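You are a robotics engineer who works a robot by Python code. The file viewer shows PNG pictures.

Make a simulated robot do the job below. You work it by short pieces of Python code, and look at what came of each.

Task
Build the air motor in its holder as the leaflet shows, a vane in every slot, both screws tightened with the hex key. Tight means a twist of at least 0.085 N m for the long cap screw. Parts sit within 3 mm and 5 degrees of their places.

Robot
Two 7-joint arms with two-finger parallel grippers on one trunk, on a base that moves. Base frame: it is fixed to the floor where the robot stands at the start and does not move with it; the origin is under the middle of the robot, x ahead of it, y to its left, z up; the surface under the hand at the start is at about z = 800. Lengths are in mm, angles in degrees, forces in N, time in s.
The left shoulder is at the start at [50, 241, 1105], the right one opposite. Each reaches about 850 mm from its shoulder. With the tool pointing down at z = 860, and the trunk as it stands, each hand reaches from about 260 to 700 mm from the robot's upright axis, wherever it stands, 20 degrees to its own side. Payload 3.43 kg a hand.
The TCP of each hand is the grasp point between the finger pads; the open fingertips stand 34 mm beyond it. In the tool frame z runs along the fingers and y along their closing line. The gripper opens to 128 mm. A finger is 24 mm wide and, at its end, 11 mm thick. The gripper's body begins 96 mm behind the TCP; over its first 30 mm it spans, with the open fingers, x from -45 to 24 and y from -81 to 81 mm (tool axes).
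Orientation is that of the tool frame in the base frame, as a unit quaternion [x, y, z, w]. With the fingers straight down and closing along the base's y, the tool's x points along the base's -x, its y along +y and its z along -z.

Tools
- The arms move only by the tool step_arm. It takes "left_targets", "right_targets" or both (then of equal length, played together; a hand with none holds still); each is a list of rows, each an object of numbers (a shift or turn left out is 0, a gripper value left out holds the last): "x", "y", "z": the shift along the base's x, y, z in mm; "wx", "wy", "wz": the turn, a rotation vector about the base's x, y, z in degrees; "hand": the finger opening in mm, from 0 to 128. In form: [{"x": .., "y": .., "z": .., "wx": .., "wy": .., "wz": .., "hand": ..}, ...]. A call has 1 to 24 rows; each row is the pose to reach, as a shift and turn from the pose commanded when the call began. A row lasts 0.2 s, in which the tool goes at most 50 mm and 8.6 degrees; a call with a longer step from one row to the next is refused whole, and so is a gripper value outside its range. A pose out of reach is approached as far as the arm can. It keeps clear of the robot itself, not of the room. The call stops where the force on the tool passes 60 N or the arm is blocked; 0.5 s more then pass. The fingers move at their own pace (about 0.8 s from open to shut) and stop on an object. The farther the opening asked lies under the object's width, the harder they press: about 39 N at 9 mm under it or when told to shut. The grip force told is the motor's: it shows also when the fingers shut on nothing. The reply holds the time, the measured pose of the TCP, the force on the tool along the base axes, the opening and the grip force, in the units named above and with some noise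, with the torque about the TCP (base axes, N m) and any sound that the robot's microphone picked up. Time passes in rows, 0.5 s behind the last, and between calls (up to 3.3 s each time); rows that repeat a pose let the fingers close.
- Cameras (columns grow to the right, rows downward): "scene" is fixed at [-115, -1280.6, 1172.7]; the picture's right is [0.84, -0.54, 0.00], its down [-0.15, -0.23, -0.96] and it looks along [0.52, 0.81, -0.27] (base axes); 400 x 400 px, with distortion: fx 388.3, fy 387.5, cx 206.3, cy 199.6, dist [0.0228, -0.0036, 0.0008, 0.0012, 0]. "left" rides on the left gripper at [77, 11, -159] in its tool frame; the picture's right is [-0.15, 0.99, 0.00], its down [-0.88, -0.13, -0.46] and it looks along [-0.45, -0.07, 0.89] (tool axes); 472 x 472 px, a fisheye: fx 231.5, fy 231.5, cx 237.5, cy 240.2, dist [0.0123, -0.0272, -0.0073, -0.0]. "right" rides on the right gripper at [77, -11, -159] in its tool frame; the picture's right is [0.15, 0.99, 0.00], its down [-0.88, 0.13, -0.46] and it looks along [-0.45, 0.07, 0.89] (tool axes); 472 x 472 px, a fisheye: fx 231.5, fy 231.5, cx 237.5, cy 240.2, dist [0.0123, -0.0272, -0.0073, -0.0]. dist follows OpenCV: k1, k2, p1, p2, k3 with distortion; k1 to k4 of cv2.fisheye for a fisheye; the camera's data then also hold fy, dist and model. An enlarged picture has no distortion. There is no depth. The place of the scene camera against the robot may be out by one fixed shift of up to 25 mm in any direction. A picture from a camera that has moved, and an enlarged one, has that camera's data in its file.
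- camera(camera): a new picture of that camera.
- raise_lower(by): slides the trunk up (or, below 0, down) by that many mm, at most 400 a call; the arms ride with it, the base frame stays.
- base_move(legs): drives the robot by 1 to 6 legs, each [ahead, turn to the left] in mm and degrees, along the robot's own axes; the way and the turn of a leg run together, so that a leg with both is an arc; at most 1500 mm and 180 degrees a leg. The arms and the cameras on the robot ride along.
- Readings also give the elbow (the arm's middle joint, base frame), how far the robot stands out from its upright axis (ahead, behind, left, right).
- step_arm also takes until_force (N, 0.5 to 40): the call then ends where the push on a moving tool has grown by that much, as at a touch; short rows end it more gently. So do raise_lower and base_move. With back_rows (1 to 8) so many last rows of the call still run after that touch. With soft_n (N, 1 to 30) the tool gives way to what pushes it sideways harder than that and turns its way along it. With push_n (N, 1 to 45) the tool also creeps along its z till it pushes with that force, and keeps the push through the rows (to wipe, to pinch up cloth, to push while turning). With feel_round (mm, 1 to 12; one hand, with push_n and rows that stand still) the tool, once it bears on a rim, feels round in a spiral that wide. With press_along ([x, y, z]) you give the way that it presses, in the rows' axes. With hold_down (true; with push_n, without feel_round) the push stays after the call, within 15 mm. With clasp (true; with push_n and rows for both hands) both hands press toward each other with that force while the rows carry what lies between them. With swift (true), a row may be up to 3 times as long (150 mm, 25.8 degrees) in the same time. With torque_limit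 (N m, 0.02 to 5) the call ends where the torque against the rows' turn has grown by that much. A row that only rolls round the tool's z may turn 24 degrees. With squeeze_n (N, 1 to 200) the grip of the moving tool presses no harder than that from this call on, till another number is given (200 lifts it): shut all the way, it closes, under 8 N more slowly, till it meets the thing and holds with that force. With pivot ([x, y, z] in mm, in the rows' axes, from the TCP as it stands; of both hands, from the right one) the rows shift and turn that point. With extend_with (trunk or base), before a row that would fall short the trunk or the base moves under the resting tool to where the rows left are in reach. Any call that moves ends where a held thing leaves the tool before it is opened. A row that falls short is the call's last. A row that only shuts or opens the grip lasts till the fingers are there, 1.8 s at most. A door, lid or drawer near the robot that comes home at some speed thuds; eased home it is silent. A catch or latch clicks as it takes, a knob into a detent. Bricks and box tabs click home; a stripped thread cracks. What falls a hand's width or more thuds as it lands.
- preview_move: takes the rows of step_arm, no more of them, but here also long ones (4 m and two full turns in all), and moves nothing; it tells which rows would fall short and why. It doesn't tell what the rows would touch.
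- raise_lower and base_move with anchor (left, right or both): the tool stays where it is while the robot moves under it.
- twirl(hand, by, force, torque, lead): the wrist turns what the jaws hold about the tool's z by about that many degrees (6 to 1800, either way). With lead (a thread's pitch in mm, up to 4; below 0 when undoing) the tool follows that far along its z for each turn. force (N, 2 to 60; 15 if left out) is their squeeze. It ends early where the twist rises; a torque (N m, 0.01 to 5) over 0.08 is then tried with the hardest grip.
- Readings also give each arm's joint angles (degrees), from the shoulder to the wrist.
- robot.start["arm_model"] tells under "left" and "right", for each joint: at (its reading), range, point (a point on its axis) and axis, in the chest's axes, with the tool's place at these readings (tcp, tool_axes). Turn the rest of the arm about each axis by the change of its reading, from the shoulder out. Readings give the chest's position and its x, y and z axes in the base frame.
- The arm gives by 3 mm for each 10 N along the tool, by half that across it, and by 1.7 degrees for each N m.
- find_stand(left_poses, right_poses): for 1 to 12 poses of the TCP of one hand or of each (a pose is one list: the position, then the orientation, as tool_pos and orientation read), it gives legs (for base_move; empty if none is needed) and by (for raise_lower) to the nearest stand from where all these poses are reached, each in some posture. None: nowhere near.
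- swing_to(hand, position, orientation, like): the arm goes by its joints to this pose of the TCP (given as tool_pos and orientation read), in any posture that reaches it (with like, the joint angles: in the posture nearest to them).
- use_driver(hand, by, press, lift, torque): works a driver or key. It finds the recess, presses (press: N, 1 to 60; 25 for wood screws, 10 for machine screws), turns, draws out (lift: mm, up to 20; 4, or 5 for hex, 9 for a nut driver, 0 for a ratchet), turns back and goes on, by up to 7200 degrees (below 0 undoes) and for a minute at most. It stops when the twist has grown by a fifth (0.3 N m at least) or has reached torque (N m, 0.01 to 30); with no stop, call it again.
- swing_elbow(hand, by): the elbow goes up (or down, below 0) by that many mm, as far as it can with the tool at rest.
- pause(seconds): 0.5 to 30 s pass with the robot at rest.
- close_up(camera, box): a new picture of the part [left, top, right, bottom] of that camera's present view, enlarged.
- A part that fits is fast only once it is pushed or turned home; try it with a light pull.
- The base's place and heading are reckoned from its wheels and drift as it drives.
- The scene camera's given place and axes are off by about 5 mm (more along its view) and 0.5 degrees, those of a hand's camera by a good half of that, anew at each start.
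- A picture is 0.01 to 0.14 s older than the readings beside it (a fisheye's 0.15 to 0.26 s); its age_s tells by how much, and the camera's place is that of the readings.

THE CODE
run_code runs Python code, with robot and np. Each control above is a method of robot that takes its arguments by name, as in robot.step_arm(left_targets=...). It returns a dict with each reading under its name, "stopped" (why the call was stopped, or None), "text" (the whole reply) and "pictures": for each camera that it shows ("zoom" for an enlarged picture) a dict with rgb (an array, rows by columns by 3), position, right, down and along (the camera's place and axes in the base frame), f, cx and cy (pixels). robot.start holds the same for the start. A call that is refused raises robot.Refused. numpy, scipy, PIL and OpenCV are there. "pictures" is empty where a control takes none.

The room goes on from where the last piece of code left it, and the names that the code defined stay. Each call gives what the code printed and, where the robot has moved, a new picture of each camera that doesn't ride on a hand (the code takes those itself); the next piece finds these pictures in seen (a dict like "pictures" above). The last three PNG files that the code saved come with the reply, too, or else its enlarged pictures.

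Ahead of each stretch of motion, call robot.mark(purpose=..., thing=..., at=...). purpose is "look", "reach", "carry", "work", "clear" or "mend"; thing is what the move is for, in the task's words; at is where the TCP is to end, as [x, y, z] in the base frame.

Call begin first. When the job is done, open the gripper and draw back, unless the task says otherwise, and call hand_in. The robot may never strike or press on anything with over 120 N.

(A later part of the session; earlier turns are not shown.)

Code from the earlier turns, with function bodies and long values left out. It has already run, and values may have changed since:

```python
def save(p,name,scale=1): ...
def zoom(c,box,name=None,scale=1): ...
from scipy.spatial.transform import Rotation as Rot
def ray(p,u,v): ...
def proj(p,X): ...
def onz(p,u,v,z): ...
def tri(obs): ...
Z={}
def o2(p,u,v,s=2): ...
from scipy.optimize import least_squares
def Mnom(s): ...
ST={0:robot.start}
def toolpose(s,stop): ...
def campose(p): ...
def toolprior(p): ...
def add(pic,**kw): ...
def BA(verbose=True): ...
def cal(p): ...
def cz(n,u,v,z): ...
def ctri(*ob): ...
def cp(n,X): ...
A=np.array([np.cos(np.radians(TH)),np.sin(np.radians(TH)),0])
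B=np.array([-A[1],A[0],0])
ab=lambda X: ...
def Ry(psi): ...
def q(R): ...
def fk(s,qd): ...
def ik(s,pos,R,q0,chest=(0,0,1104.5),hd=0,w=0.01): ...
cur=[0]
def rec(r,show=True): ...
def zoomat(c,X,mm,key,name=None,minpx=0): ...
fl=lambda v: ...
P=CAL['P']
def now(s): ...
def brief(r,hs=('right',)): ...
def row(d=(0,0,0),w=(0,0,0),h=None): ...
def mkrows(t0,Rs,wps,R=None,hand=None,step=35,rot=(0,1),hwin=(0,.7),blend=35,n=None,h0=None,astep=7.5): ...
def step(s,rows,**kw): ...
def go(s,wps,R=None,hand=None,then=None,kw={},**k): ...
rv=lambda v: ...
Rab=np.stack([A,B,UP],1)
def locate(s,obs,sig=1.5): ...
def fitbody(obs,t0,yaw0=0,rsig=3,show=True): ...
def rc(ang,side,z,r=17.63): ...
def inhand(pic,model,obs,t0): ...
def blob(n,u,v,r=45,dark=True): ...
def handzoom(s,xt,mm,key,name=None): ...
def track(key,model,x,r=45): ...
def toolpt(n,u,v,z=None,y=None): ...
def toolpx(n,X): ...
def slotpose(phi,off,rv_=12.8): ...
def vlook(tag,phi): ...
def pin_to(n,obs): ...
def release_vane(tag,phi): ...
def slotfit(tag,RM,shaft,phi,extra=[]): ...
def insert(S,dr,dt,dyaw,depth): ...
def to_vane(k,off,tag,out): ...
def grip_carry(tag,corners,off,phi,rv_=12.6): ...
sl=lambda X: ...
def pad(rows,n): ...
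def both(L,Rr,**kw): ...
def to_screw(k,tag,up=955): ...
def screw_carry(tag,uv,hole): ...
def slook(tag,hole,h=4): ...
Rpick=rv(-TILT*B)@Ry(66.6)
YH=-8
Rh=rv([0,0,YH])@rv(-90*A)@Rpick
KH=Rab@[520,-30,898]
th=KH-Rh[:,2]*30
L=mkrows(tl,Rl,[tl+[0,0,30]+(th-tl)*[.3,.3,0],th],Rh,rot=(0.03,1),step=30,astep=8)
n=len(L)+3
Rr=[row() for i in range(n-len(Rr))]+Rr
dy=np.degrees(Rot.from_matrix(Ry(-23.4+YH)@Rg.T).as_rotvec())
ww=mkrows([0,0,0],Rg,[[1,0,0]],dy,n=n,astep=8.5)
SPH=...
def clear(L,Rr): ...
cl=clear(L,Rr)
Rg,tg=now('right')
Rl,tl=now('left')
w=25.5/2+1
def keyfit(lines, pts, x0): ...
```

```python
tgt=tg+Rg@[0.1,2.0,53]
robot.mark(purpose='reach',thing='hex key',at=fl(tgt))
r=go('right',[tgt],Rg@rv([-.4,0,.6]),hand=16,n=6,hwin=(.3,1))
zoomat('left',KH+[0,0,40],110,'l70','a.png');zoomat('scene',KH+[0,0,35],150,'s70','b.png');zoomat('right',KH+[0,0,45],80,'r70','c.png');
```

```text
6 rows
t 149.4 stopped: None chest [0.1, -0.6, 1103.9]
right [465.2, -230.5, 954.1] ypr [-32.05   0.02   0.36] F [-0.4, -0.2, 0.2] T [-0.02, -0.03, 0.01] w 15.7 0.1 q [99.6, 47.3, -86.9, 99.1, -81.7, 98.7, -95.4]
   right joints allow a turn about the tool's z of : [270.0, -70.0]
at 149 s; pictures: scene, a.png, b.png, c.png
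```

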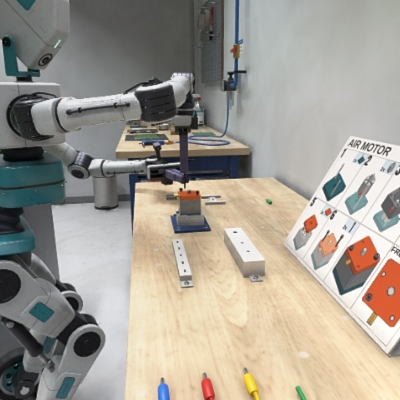

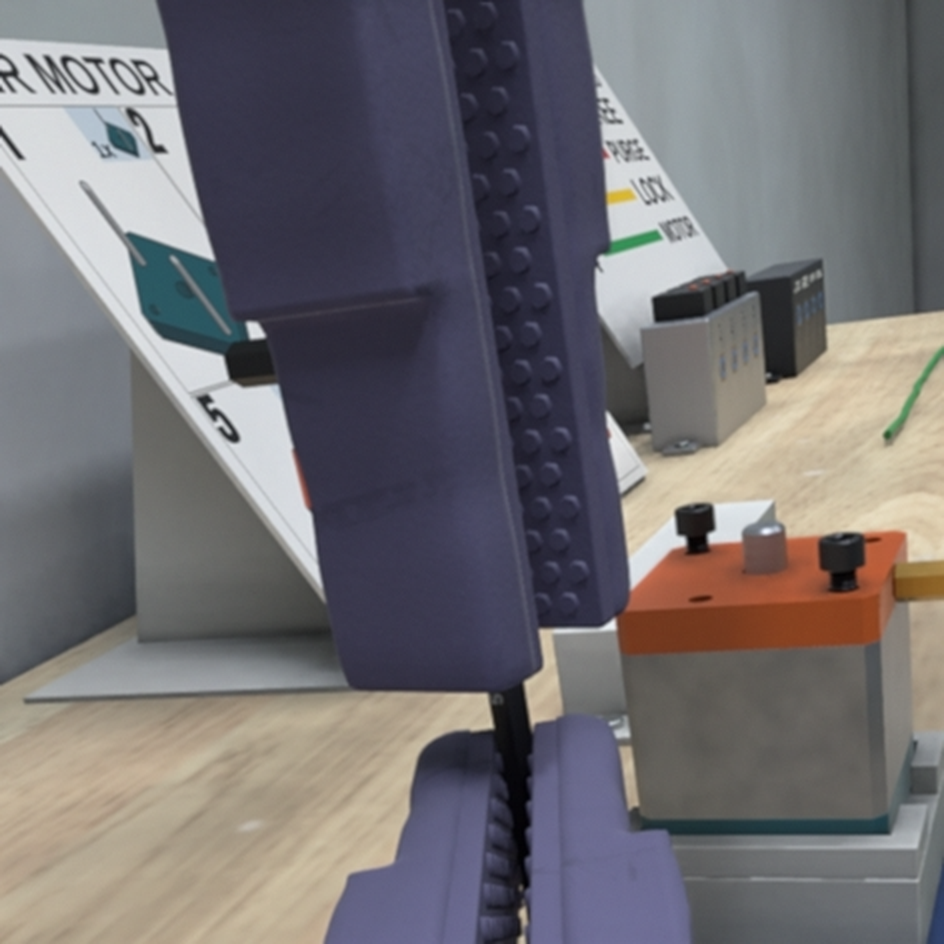

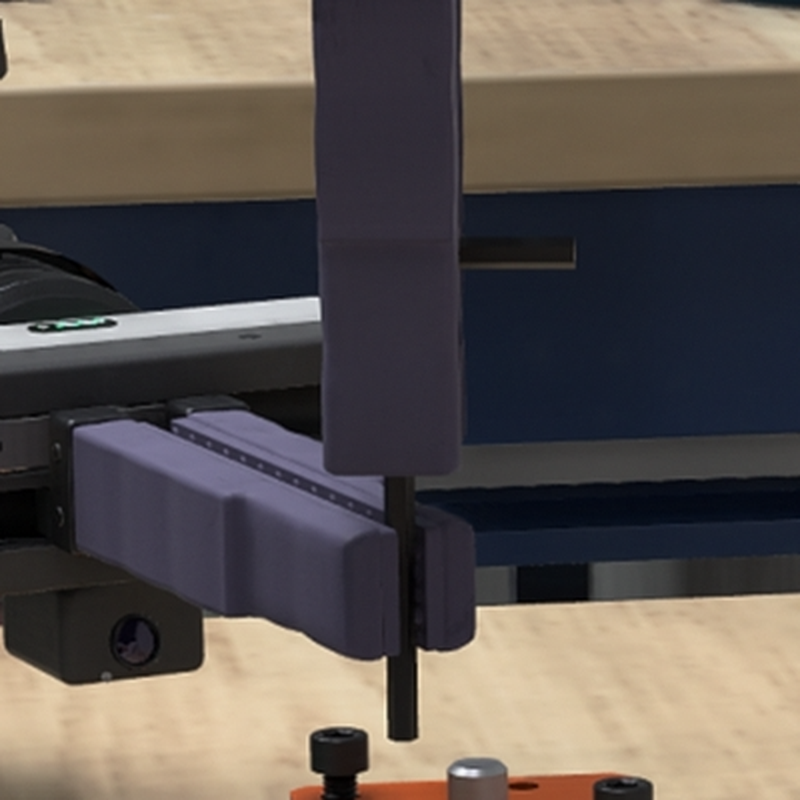

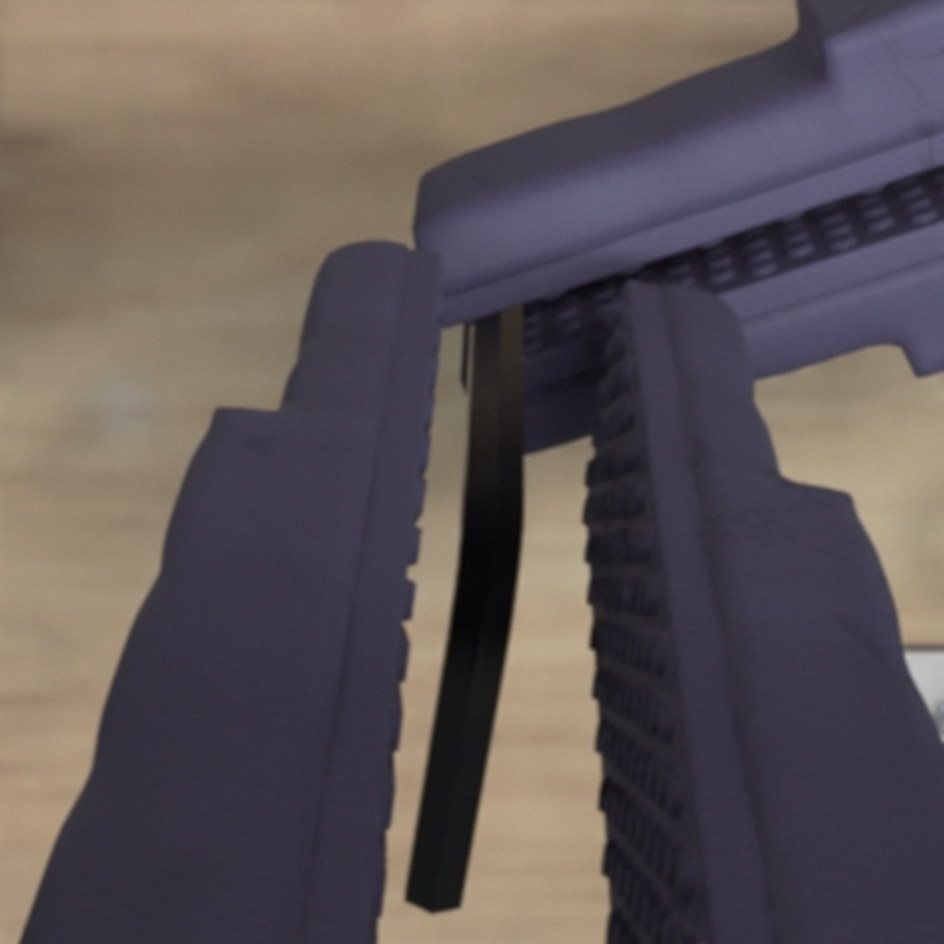

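```python
pts=[toolpt('r70',*uv,z) for uv,z in [((498,339),45),((495,450),12),((474,680),-7),((434,900),-7)]];print(pts)
print('fingers',toolpt('r70',440,254,34),toolpt('r70',625,280,34))
Rg,tg=now('right');e=Rg@[-.5,np.mean([p[1] for p in pts])+.2,0];print(Rg.T@e)
step('right',[row(e),row(e,h=0)]);brief(ST[cur[0]],('left',))
HO={s:tuple(v.copy() for v in now(s)) for s in ('left','right')}
Rl,tl=now('left');robot.mark(purpose='clear',thing='hex key',at=fl(tl-Rl[:,2]*30))
step('left',[row(h=20)]);brief(ST[cur[0]],('right',))
zoomat('left',KH+[0,0,20],110,'l72','a.png');zoomat('scene',KH+[0,0,25],130,'s72','b.png');zoomat('right',KH+[0,0,30],80,'r72','c.png');
```

```text
[array([ 0.16, -2.06, 45.  ]), array([ 1.99, -2.24, 12.  ]), array([-10.36,  -1.98,  -7.  ]), array([-32.37,  -2.42,  -7.  ])]
fingers [11.67 -9.09 34.  ] [11.73  8.51 34.  ]
[-0.5  -1.97  0.  ]
t 150.3 stopped: None chest [0.0, -0.6, 1103.9]
right [467.1, -234.6, 956.6] ypr [-32.05   0.02   0.36] F [0.6, -0.5, -0.9] T [0.04, -0.02, -0.07] w 4.4 39.0 q [99.5, 47.7, -86.9, 99.2, -81.7, 98.7, -95.7]
   right joints allow a turn about the tool's z of : [270.0, -70.0]
t 150.3 stopped: None chest [0.0, -0.6, 1103.9]
left [468.4, -205.5, 897.5] ypr [ 90.17   4.76 -89.95] F [-0.1, 0.1, 0.0] T [0.02, 0.01, -0.01] w 4.0 39.2 q [43.8, 3.1, -53.5, 68.3, -59.0, 48.0, -83.2]
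   right joints allow a turn about the tool's z of : [270.0, -70.0]
t 151.1 stopped: None chest [0.0, -0.6, 1103.9]
left [468.4, -205.5, 897.6] ypr [ 90.17   4.53 -89.95] F [0.2, 0.4, 0.0] T [0.02, -0.02, 0.01] w 20.0 0.2 q [43.7, 3.1, -53.5, 68.3, -59.0, 48.0, -83.2]
   left_mean force : [-0.63, -0.12, -0.17]
   right_mean force : [0.15, -0.12, 0.15]
   left joints allow a turn about the tool's z of : [90.0, -310.0]
t 151.1 stopped: None chest [0.0, -0.6, 1103.9]
right [466.9, -234.8, 956.4] ypr [-32.05   0.02   0.36] F [-0.2, 0.3, 0.1] T [0.0, 0.01, 0.0] w 4.4 38.7 q [99.5, 47.7, -86.9, 99.2, -81.7, 98.8, -95.7]
   left_mean force : [-0.63, -0.12, -0.17]
   right_mean force : [0.15, -0.12, 0.15]
   left joints allow a turn about the tool's z of : [90.0, -310.0]
at 151 s; pictures: scene, a.png, b.png, c.png
```

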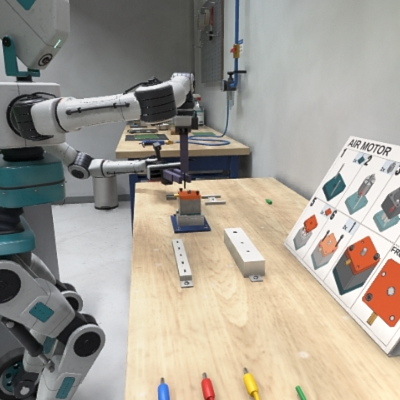

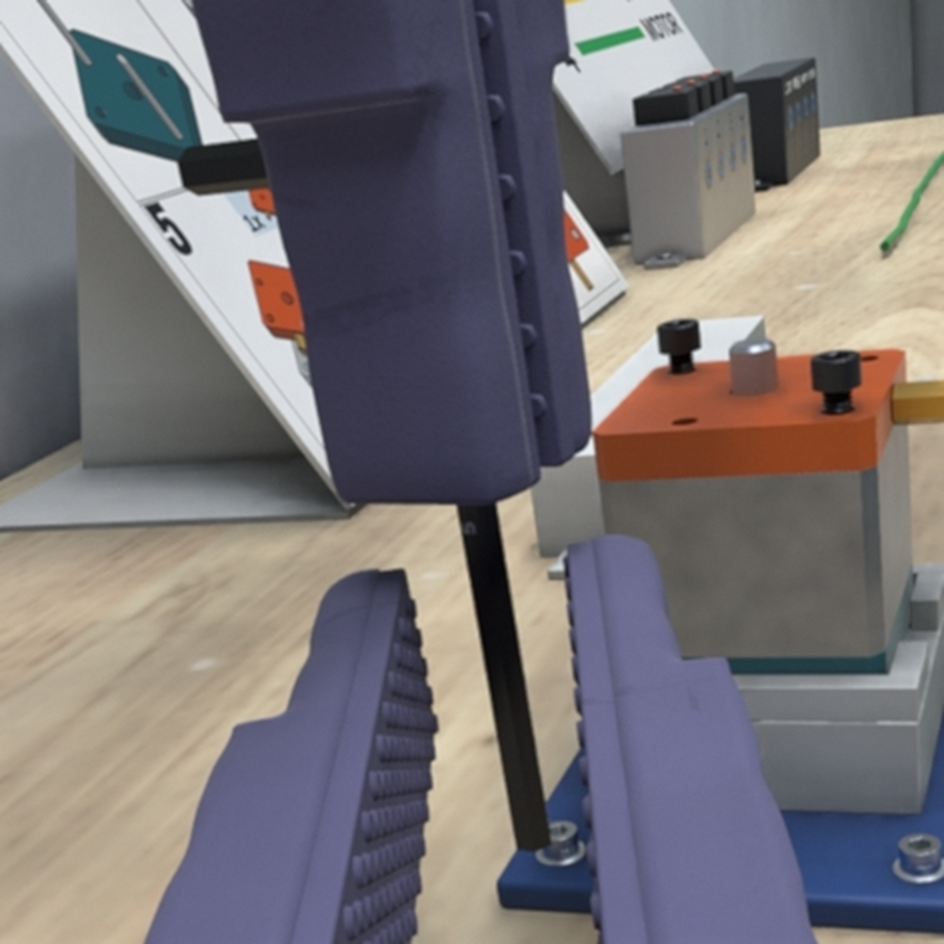

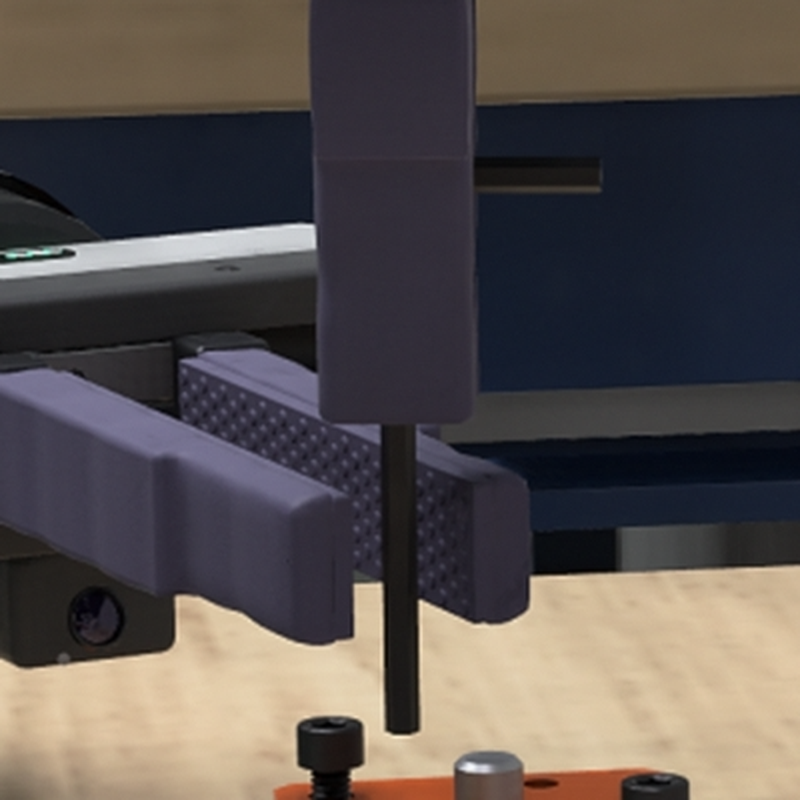

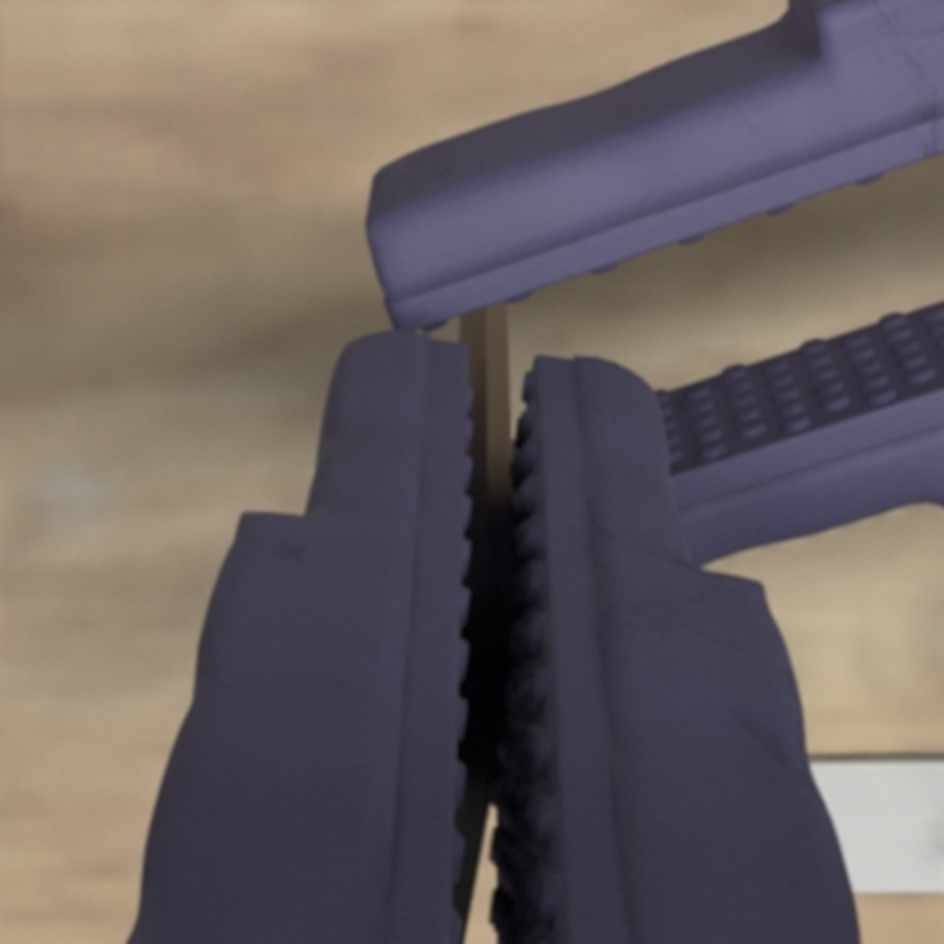

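```python
Rg,tg=now('right');h=P['S1']
robot.mark(purpose='carry',thing='hex key',at=fl([h[0],h[1],996]))
r=go('right',[tg+Rl[:,2]*30+[0,0,15],h+55*B+[0,0,1006-h[2]],[h[0],h[1],1006],[h[0],h[1],999]],Ry(-53.4),rot=(.15,.9),step=20,blend=20)
def klook(tag,hole,h=12):
    zoomat('right',P[hole]+[0,0,h],60,'r'+tag,'a.png');zoomat('scene',P[hole]+[0,0,h+5],85,'s'+tag,'b.png');zoomat('left',P[hole]+[0,0,h+5],85,'l'+tag,'c.png')
klook('73','S1')
```

```text
11 rows
t 153.6 stopped: None chest [0.0, -0.6, 1104.0]
right [388.0, -344.7, 998.0] ypr [-53.23  -0.05  -0.15] F [0.7, -0.8, 0.0] T [0.03, 0.03, 0.03] w 4.4 39.0 q [106.4, 70.3, -84.6, 111.5, -77.0, 107.3, -83.3]
   right joints allow a turn about the tool's z of : [250.0, -90.0]
at 154 s; pictures: scene, a.png, b.png, c.png
```

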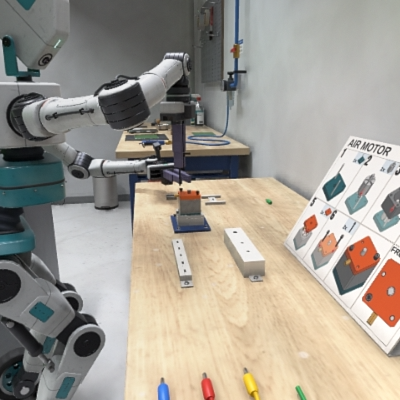

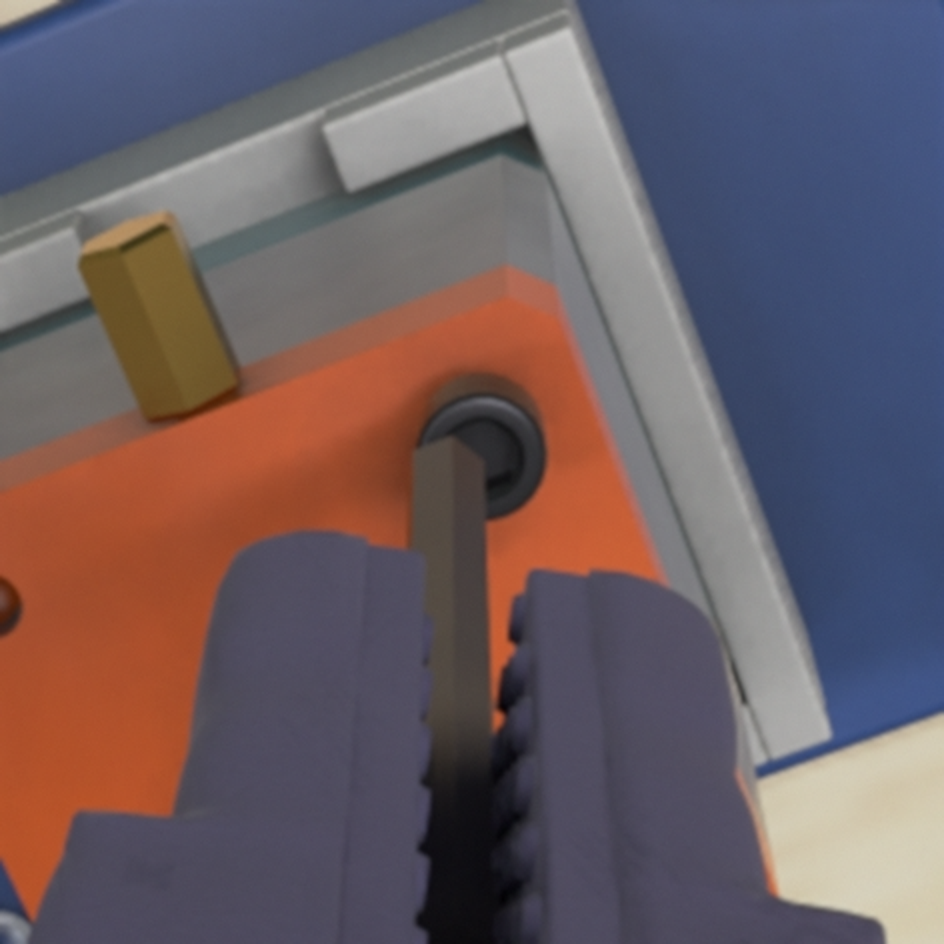

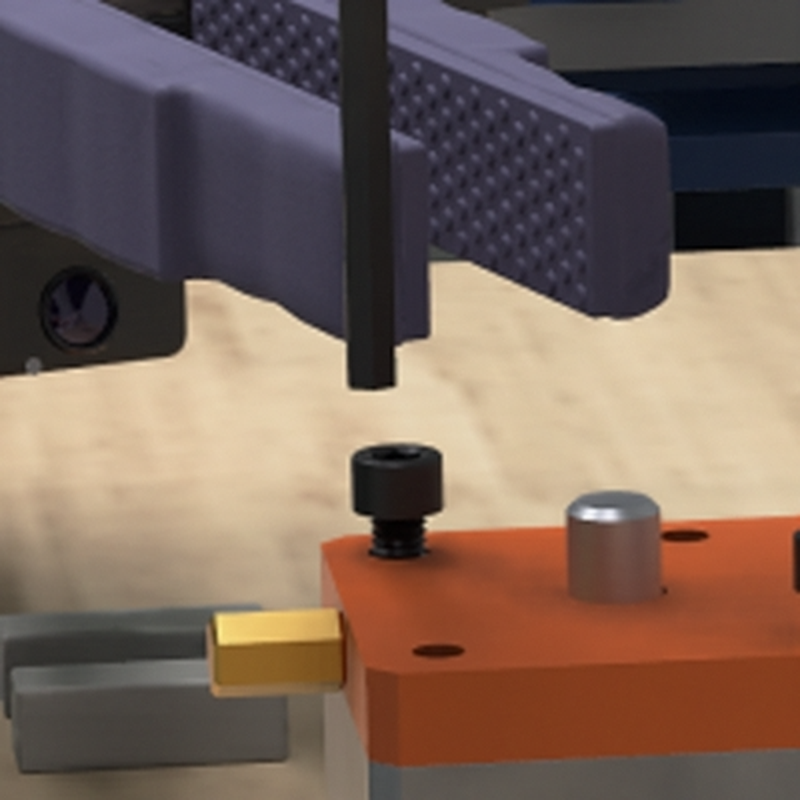

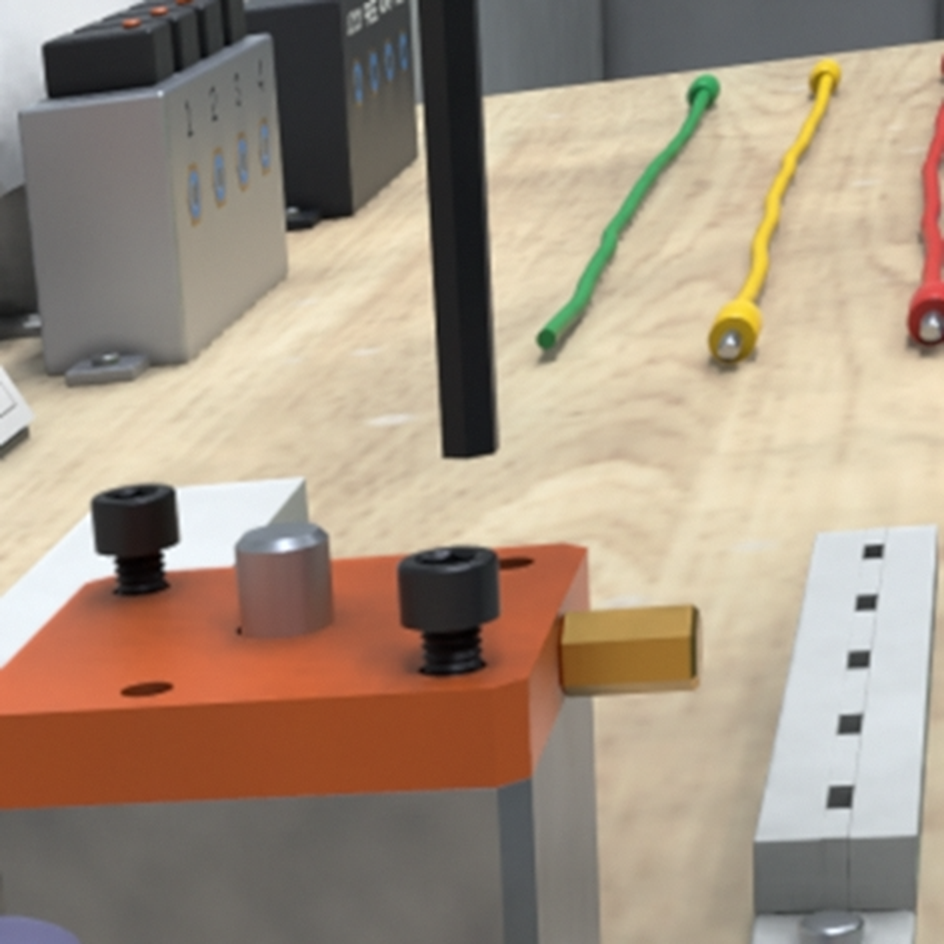

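```python
def tipoff(tag,hole,hz,head,tip):
    Hd=P[hole]+[0,0,hz];ns=[c+tag for c in 'rsl']
    for n,uv in zip(ns,head):
        if uv: pin_to(n,[(Hd,uv)])
    X,e=ctri(*[(n,*uv) for n,uv in zip(ns,tip) if uv]);print('tip minus head (a,b,z)',ab(X-Hd),e);return X-Hd
o=tipoff('73','S1',11,[(481,459),(396,454),(448,556)],[(448,473),(372,383),(470,451)])
print('tip in tool',toolpt('r73',448,473,87.3))
d=-o*[1,1,0]*.9
r=step('right',[row(d*.7+[0,0,-1.5]),row(d+[0,0,-3])])
klook('74','S1')
```

```text
r73 shift [  8.57 -19.88] rest [0. 0.]
s73 shift [3.21 0.27] rest [0. 0.]
l73 shift [-3.33 -8.12] rest [0. 0.]
tip minus head (a,b,z) [-2.44 -1.83  8.94] [0.23662520606731932, 0.603782830732044, 0.6241668288605785]
tip in tool [-0.89 -0.72 87.3 ]
t 154.3 stopped: None chest [0.0, -0.6, 1104.0]
right [391.4, -344.0, 996.1] ypr [-53.23  -0.05  -0.15] F [0.5, -0.1, 0.6] T [-0.01, 0.01, 0.02] w 4.4 39.1 q [106.0, 69.9, -84.7, 111.0, -77.4, 106.9, -83.5]
   right joints allow a turn about the tool's z of : [250.0, -90.0]
at 154 s; pictures: scene, a.png, b.png, c.png
```

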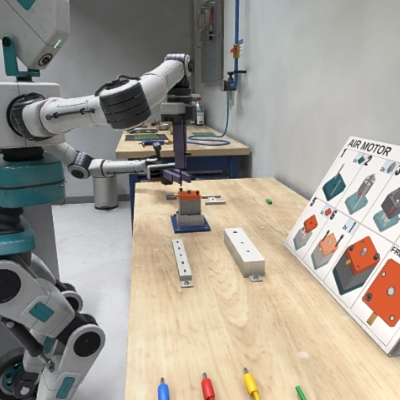

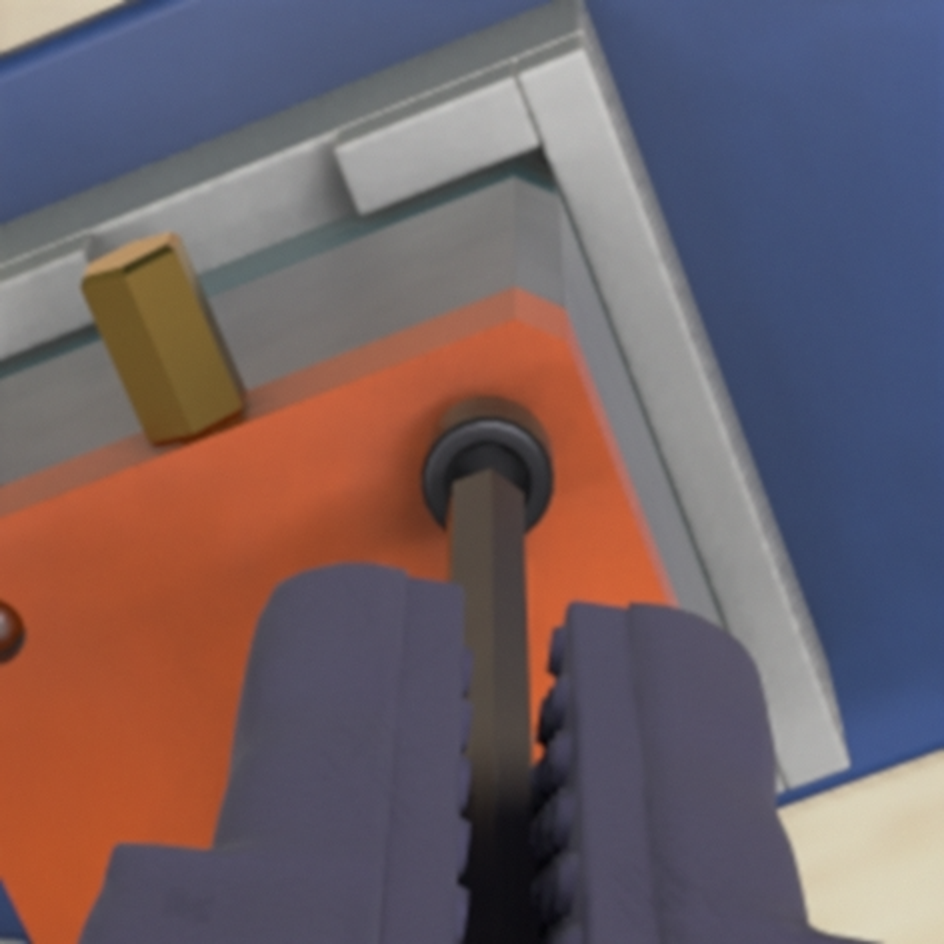

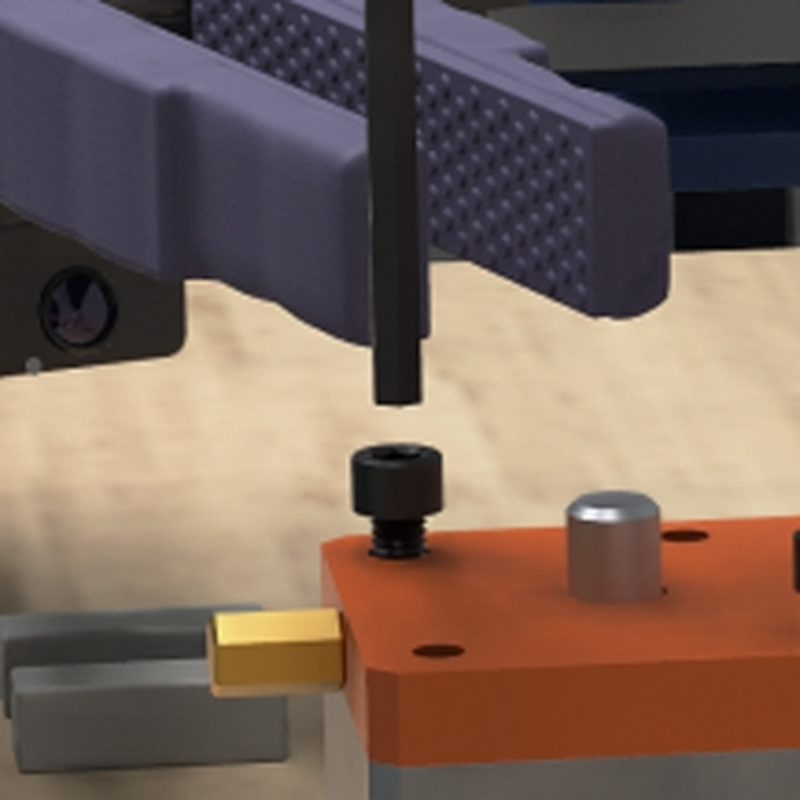

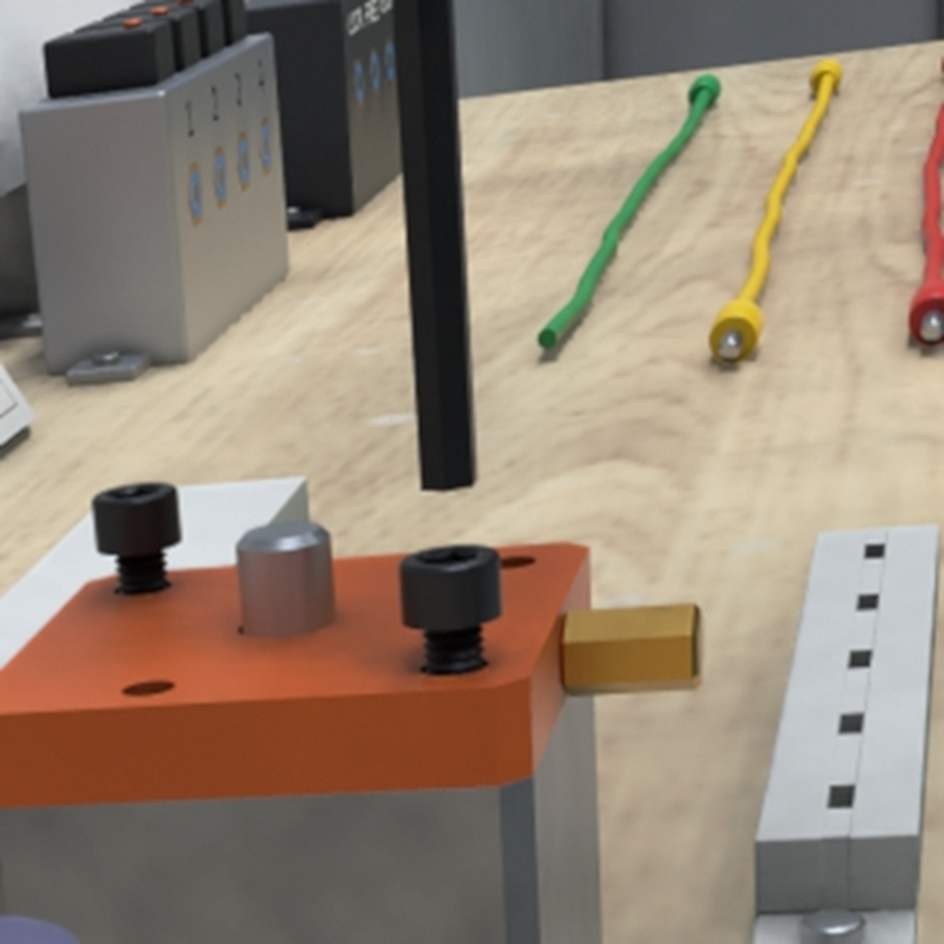

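```python
h=P['S1'];robot.mark(purpose='work',thing='long cap screw',at=fl([h[0],h[1],982]))
r=rec(robot.use_driver(hand='right',by=2400,press=10,lift=5,torque=0.16))
klook('75','S1')
```

```text
time_s: 219.8
left_tool_pos: [468.3, -205.3, 897.8]
left_orientation: [0.481, -0.519, 0.479, 0.519]
left_ft_force: [-0.3, -0.4, -0.2]
left_ft_torque: [0.02, -0.01, 0.0]
left_grip_width: 20.0
left_grasp_force: 0.0
left_joint angles: [43.7, 3.1, -53.5, 68.3, -59.0, 48.0, -83.2]
left_elbow: [273.4, 240.6, 888.7]
right_tool_pos: [390.1, -345.8, 993.6]
right_orientation: [-0.673, 0.739, 0.004, 0.002]
right_ft_force: [-0.3, -0.5, -0.2]
right_ft_torque: [0.02, -0.03, 0.02]
right_grip_width: 4.4
right_grasp_force: 39.0
right_joint angles: [85.5, 68.5, -60.6, 111.2, -81.5, 113.8, 139.6]
right_elbow: [180.7, -521.6, 1103.4]
trunk travel left (down, up): [-276.0, 125.0]
robot x, y, heading: [-3.2, 0.7, 0.2]
stands out: [545.0, 280.0, 314.0, 592.0]
chest position: [0.0, -0.6, 1104.3]
chest axes: [[1.0, 0.0, 0.0], [0.0, 1.0, 0.0], [0.0, 0.0, 1.0]]
turned: 391.0
at 220 s; pictures: scene, a.png, b.png, c.png
```

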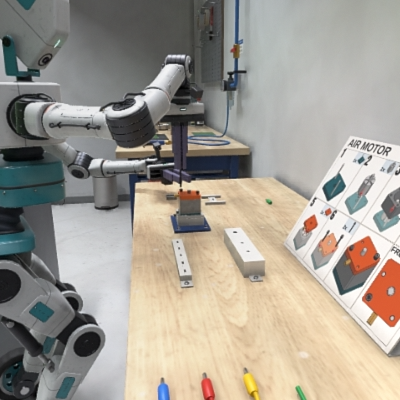

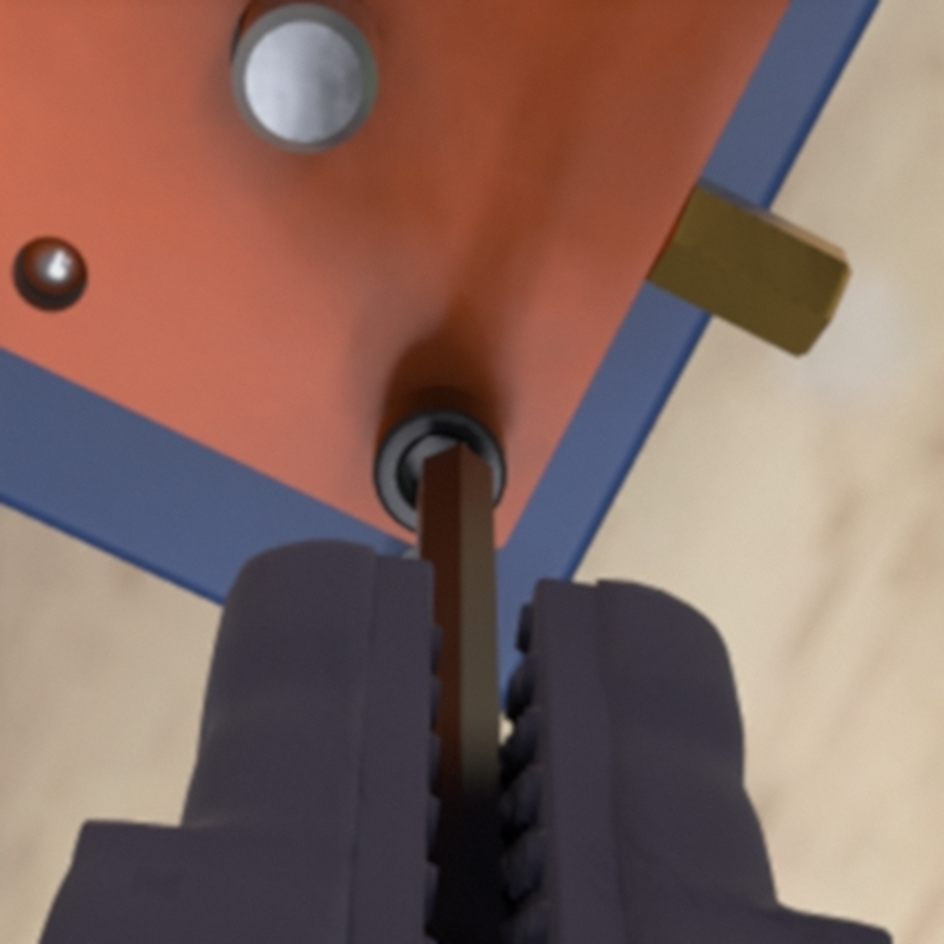

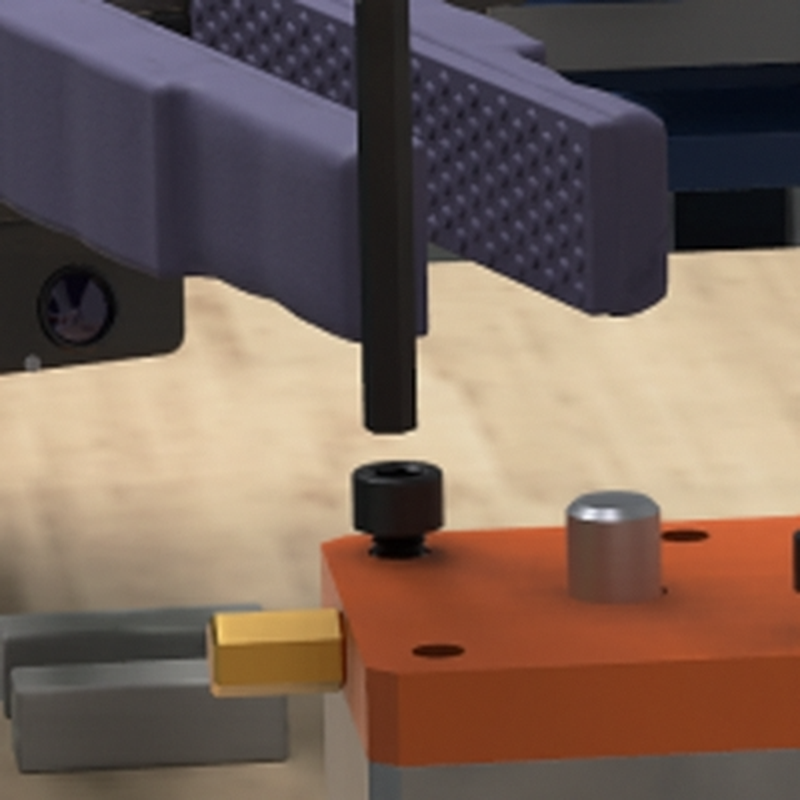

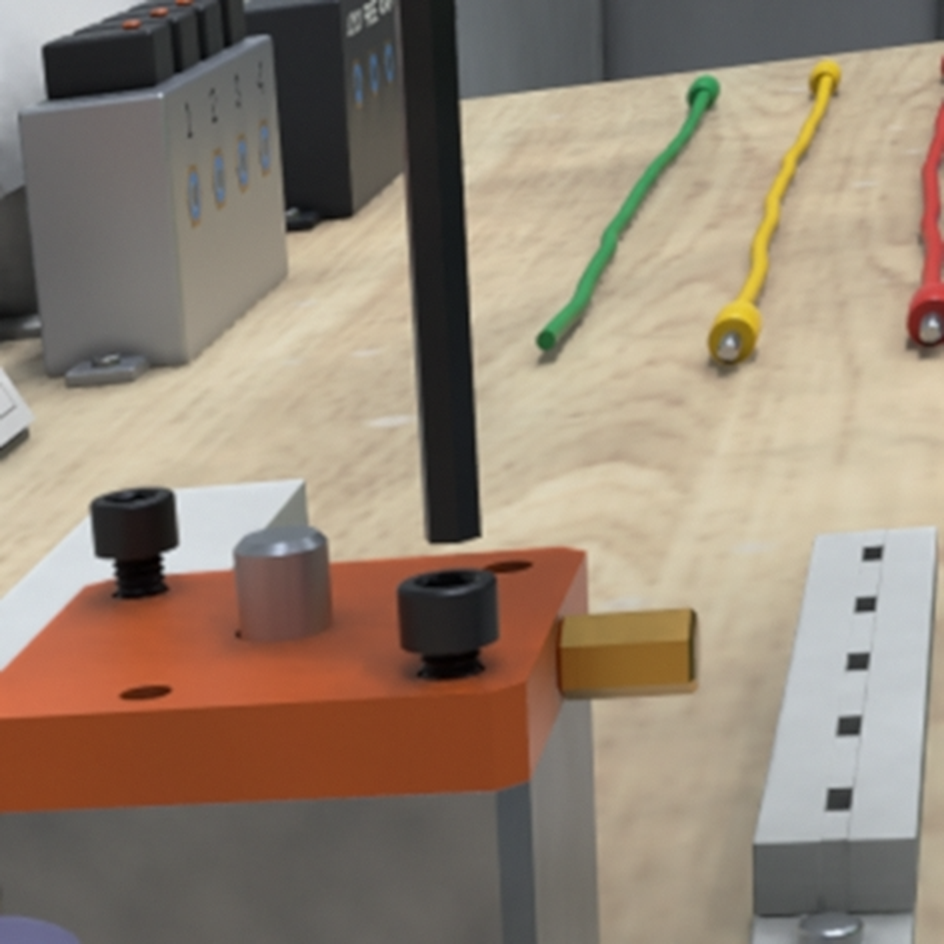

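```python
def drive(by=2400,torque=.16):
    r=rec(robot.use_driver(hand='right',by=by,press=10,lift=5,torque=torque),False);brief(r);return r
r=drive()
klook('76','S1')
```

```text
t 264.8 stopped: None chest [-0.1, -0.4, 1107.5]
right [390.4, -344.7, 990.8] ypr [100.87   0.05   0.48] F [-0.1, -0.1, 0.2] T [-0.02, 0.03, 0.03] w 4.4 38.7 q [86.6, 69.0, -62.9, 111.7, -81.6, 112.4, 123.3]
   turned : 970.0
at 265 s; pictures: scene, a.png, b.png, c.png
```

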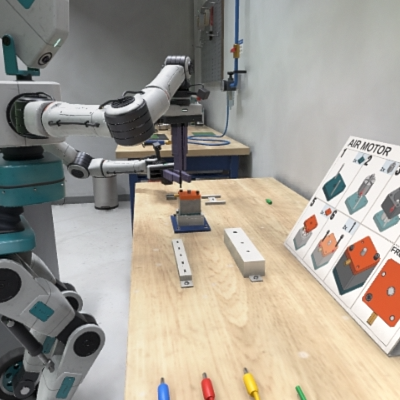

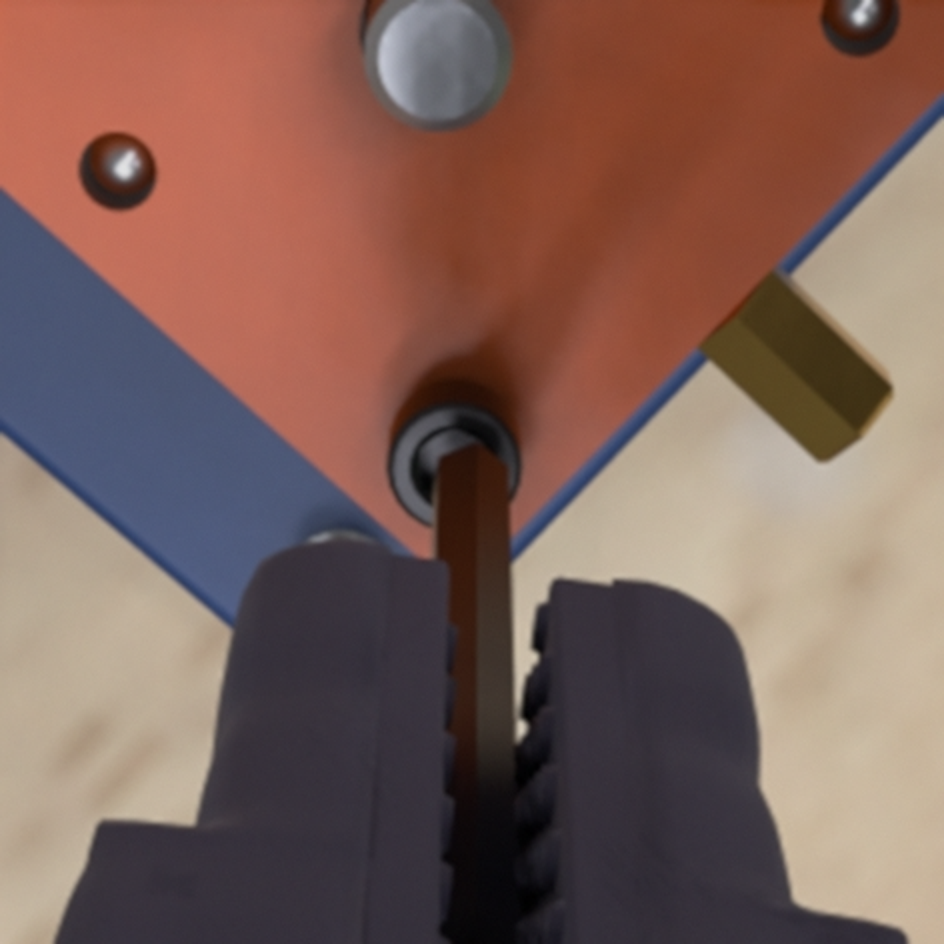

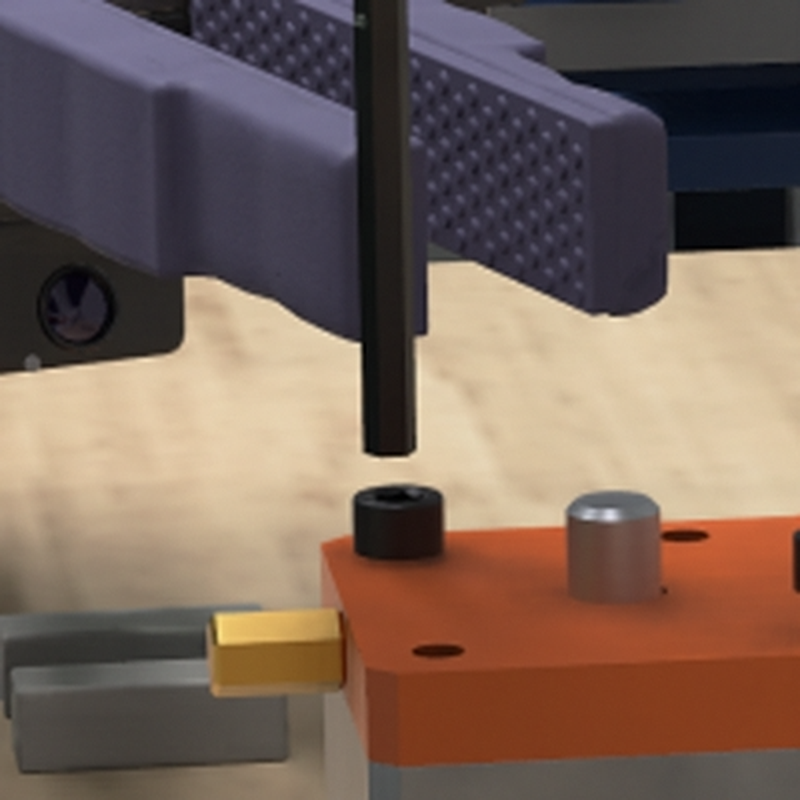

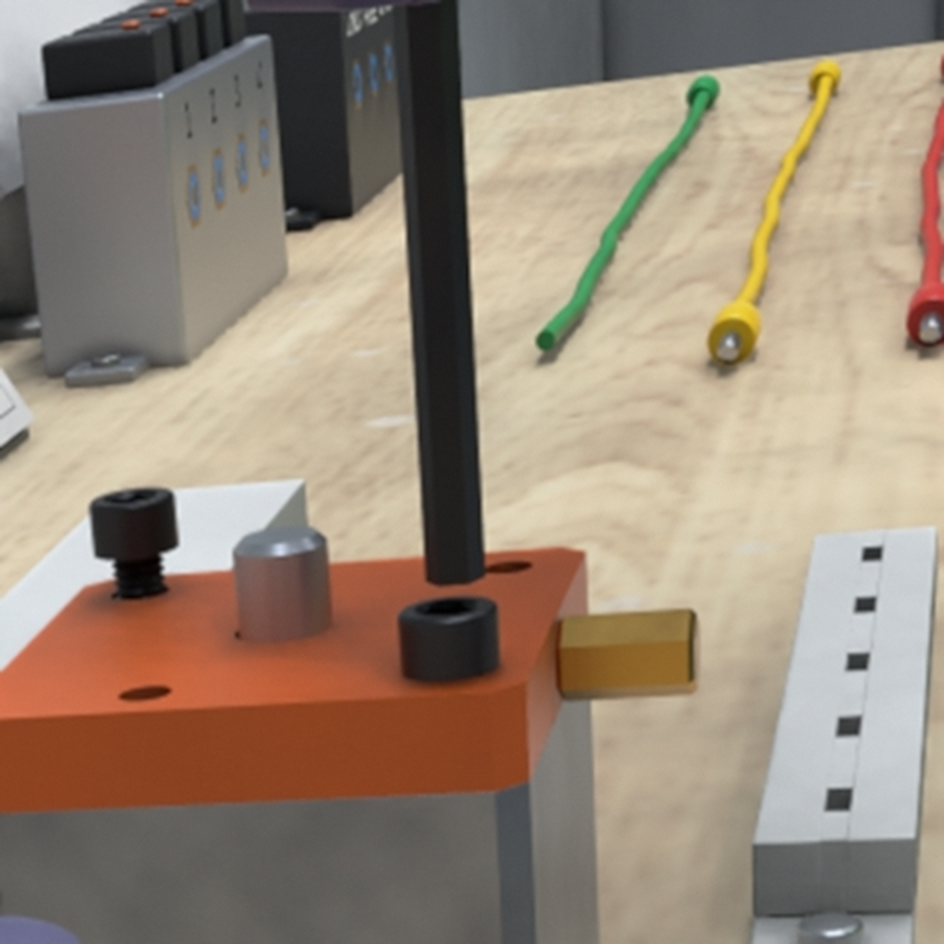

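```python
print(r['text'][-300:])
zoomat('left',P['S1']+[0,0,4],25,'l76z','a.png');zoomat('scene',P['S1']+[0,0,4],40,'s76z','b.png');
```

```text
7, -81.6, 112.4, 123.3]
right_elbow: [177.3, -525.6, 1109.4]
trunk travel left (down, up): [-278.0, 123.0]
robot x, y, heading: [-3.2, 0.7, 0.2]
stands out: [545.0, 280.0, 313.0, 592.0]
chest position: [-0.1, -0.4, 1107.5]
chest axes: [[1.0, 0.0, 0.0], [0.0, 1.0, 0.0], [0.0, 0.0, 1.0]]
turned: 970.0
at 265 s; pictures: a.png, b.png
```

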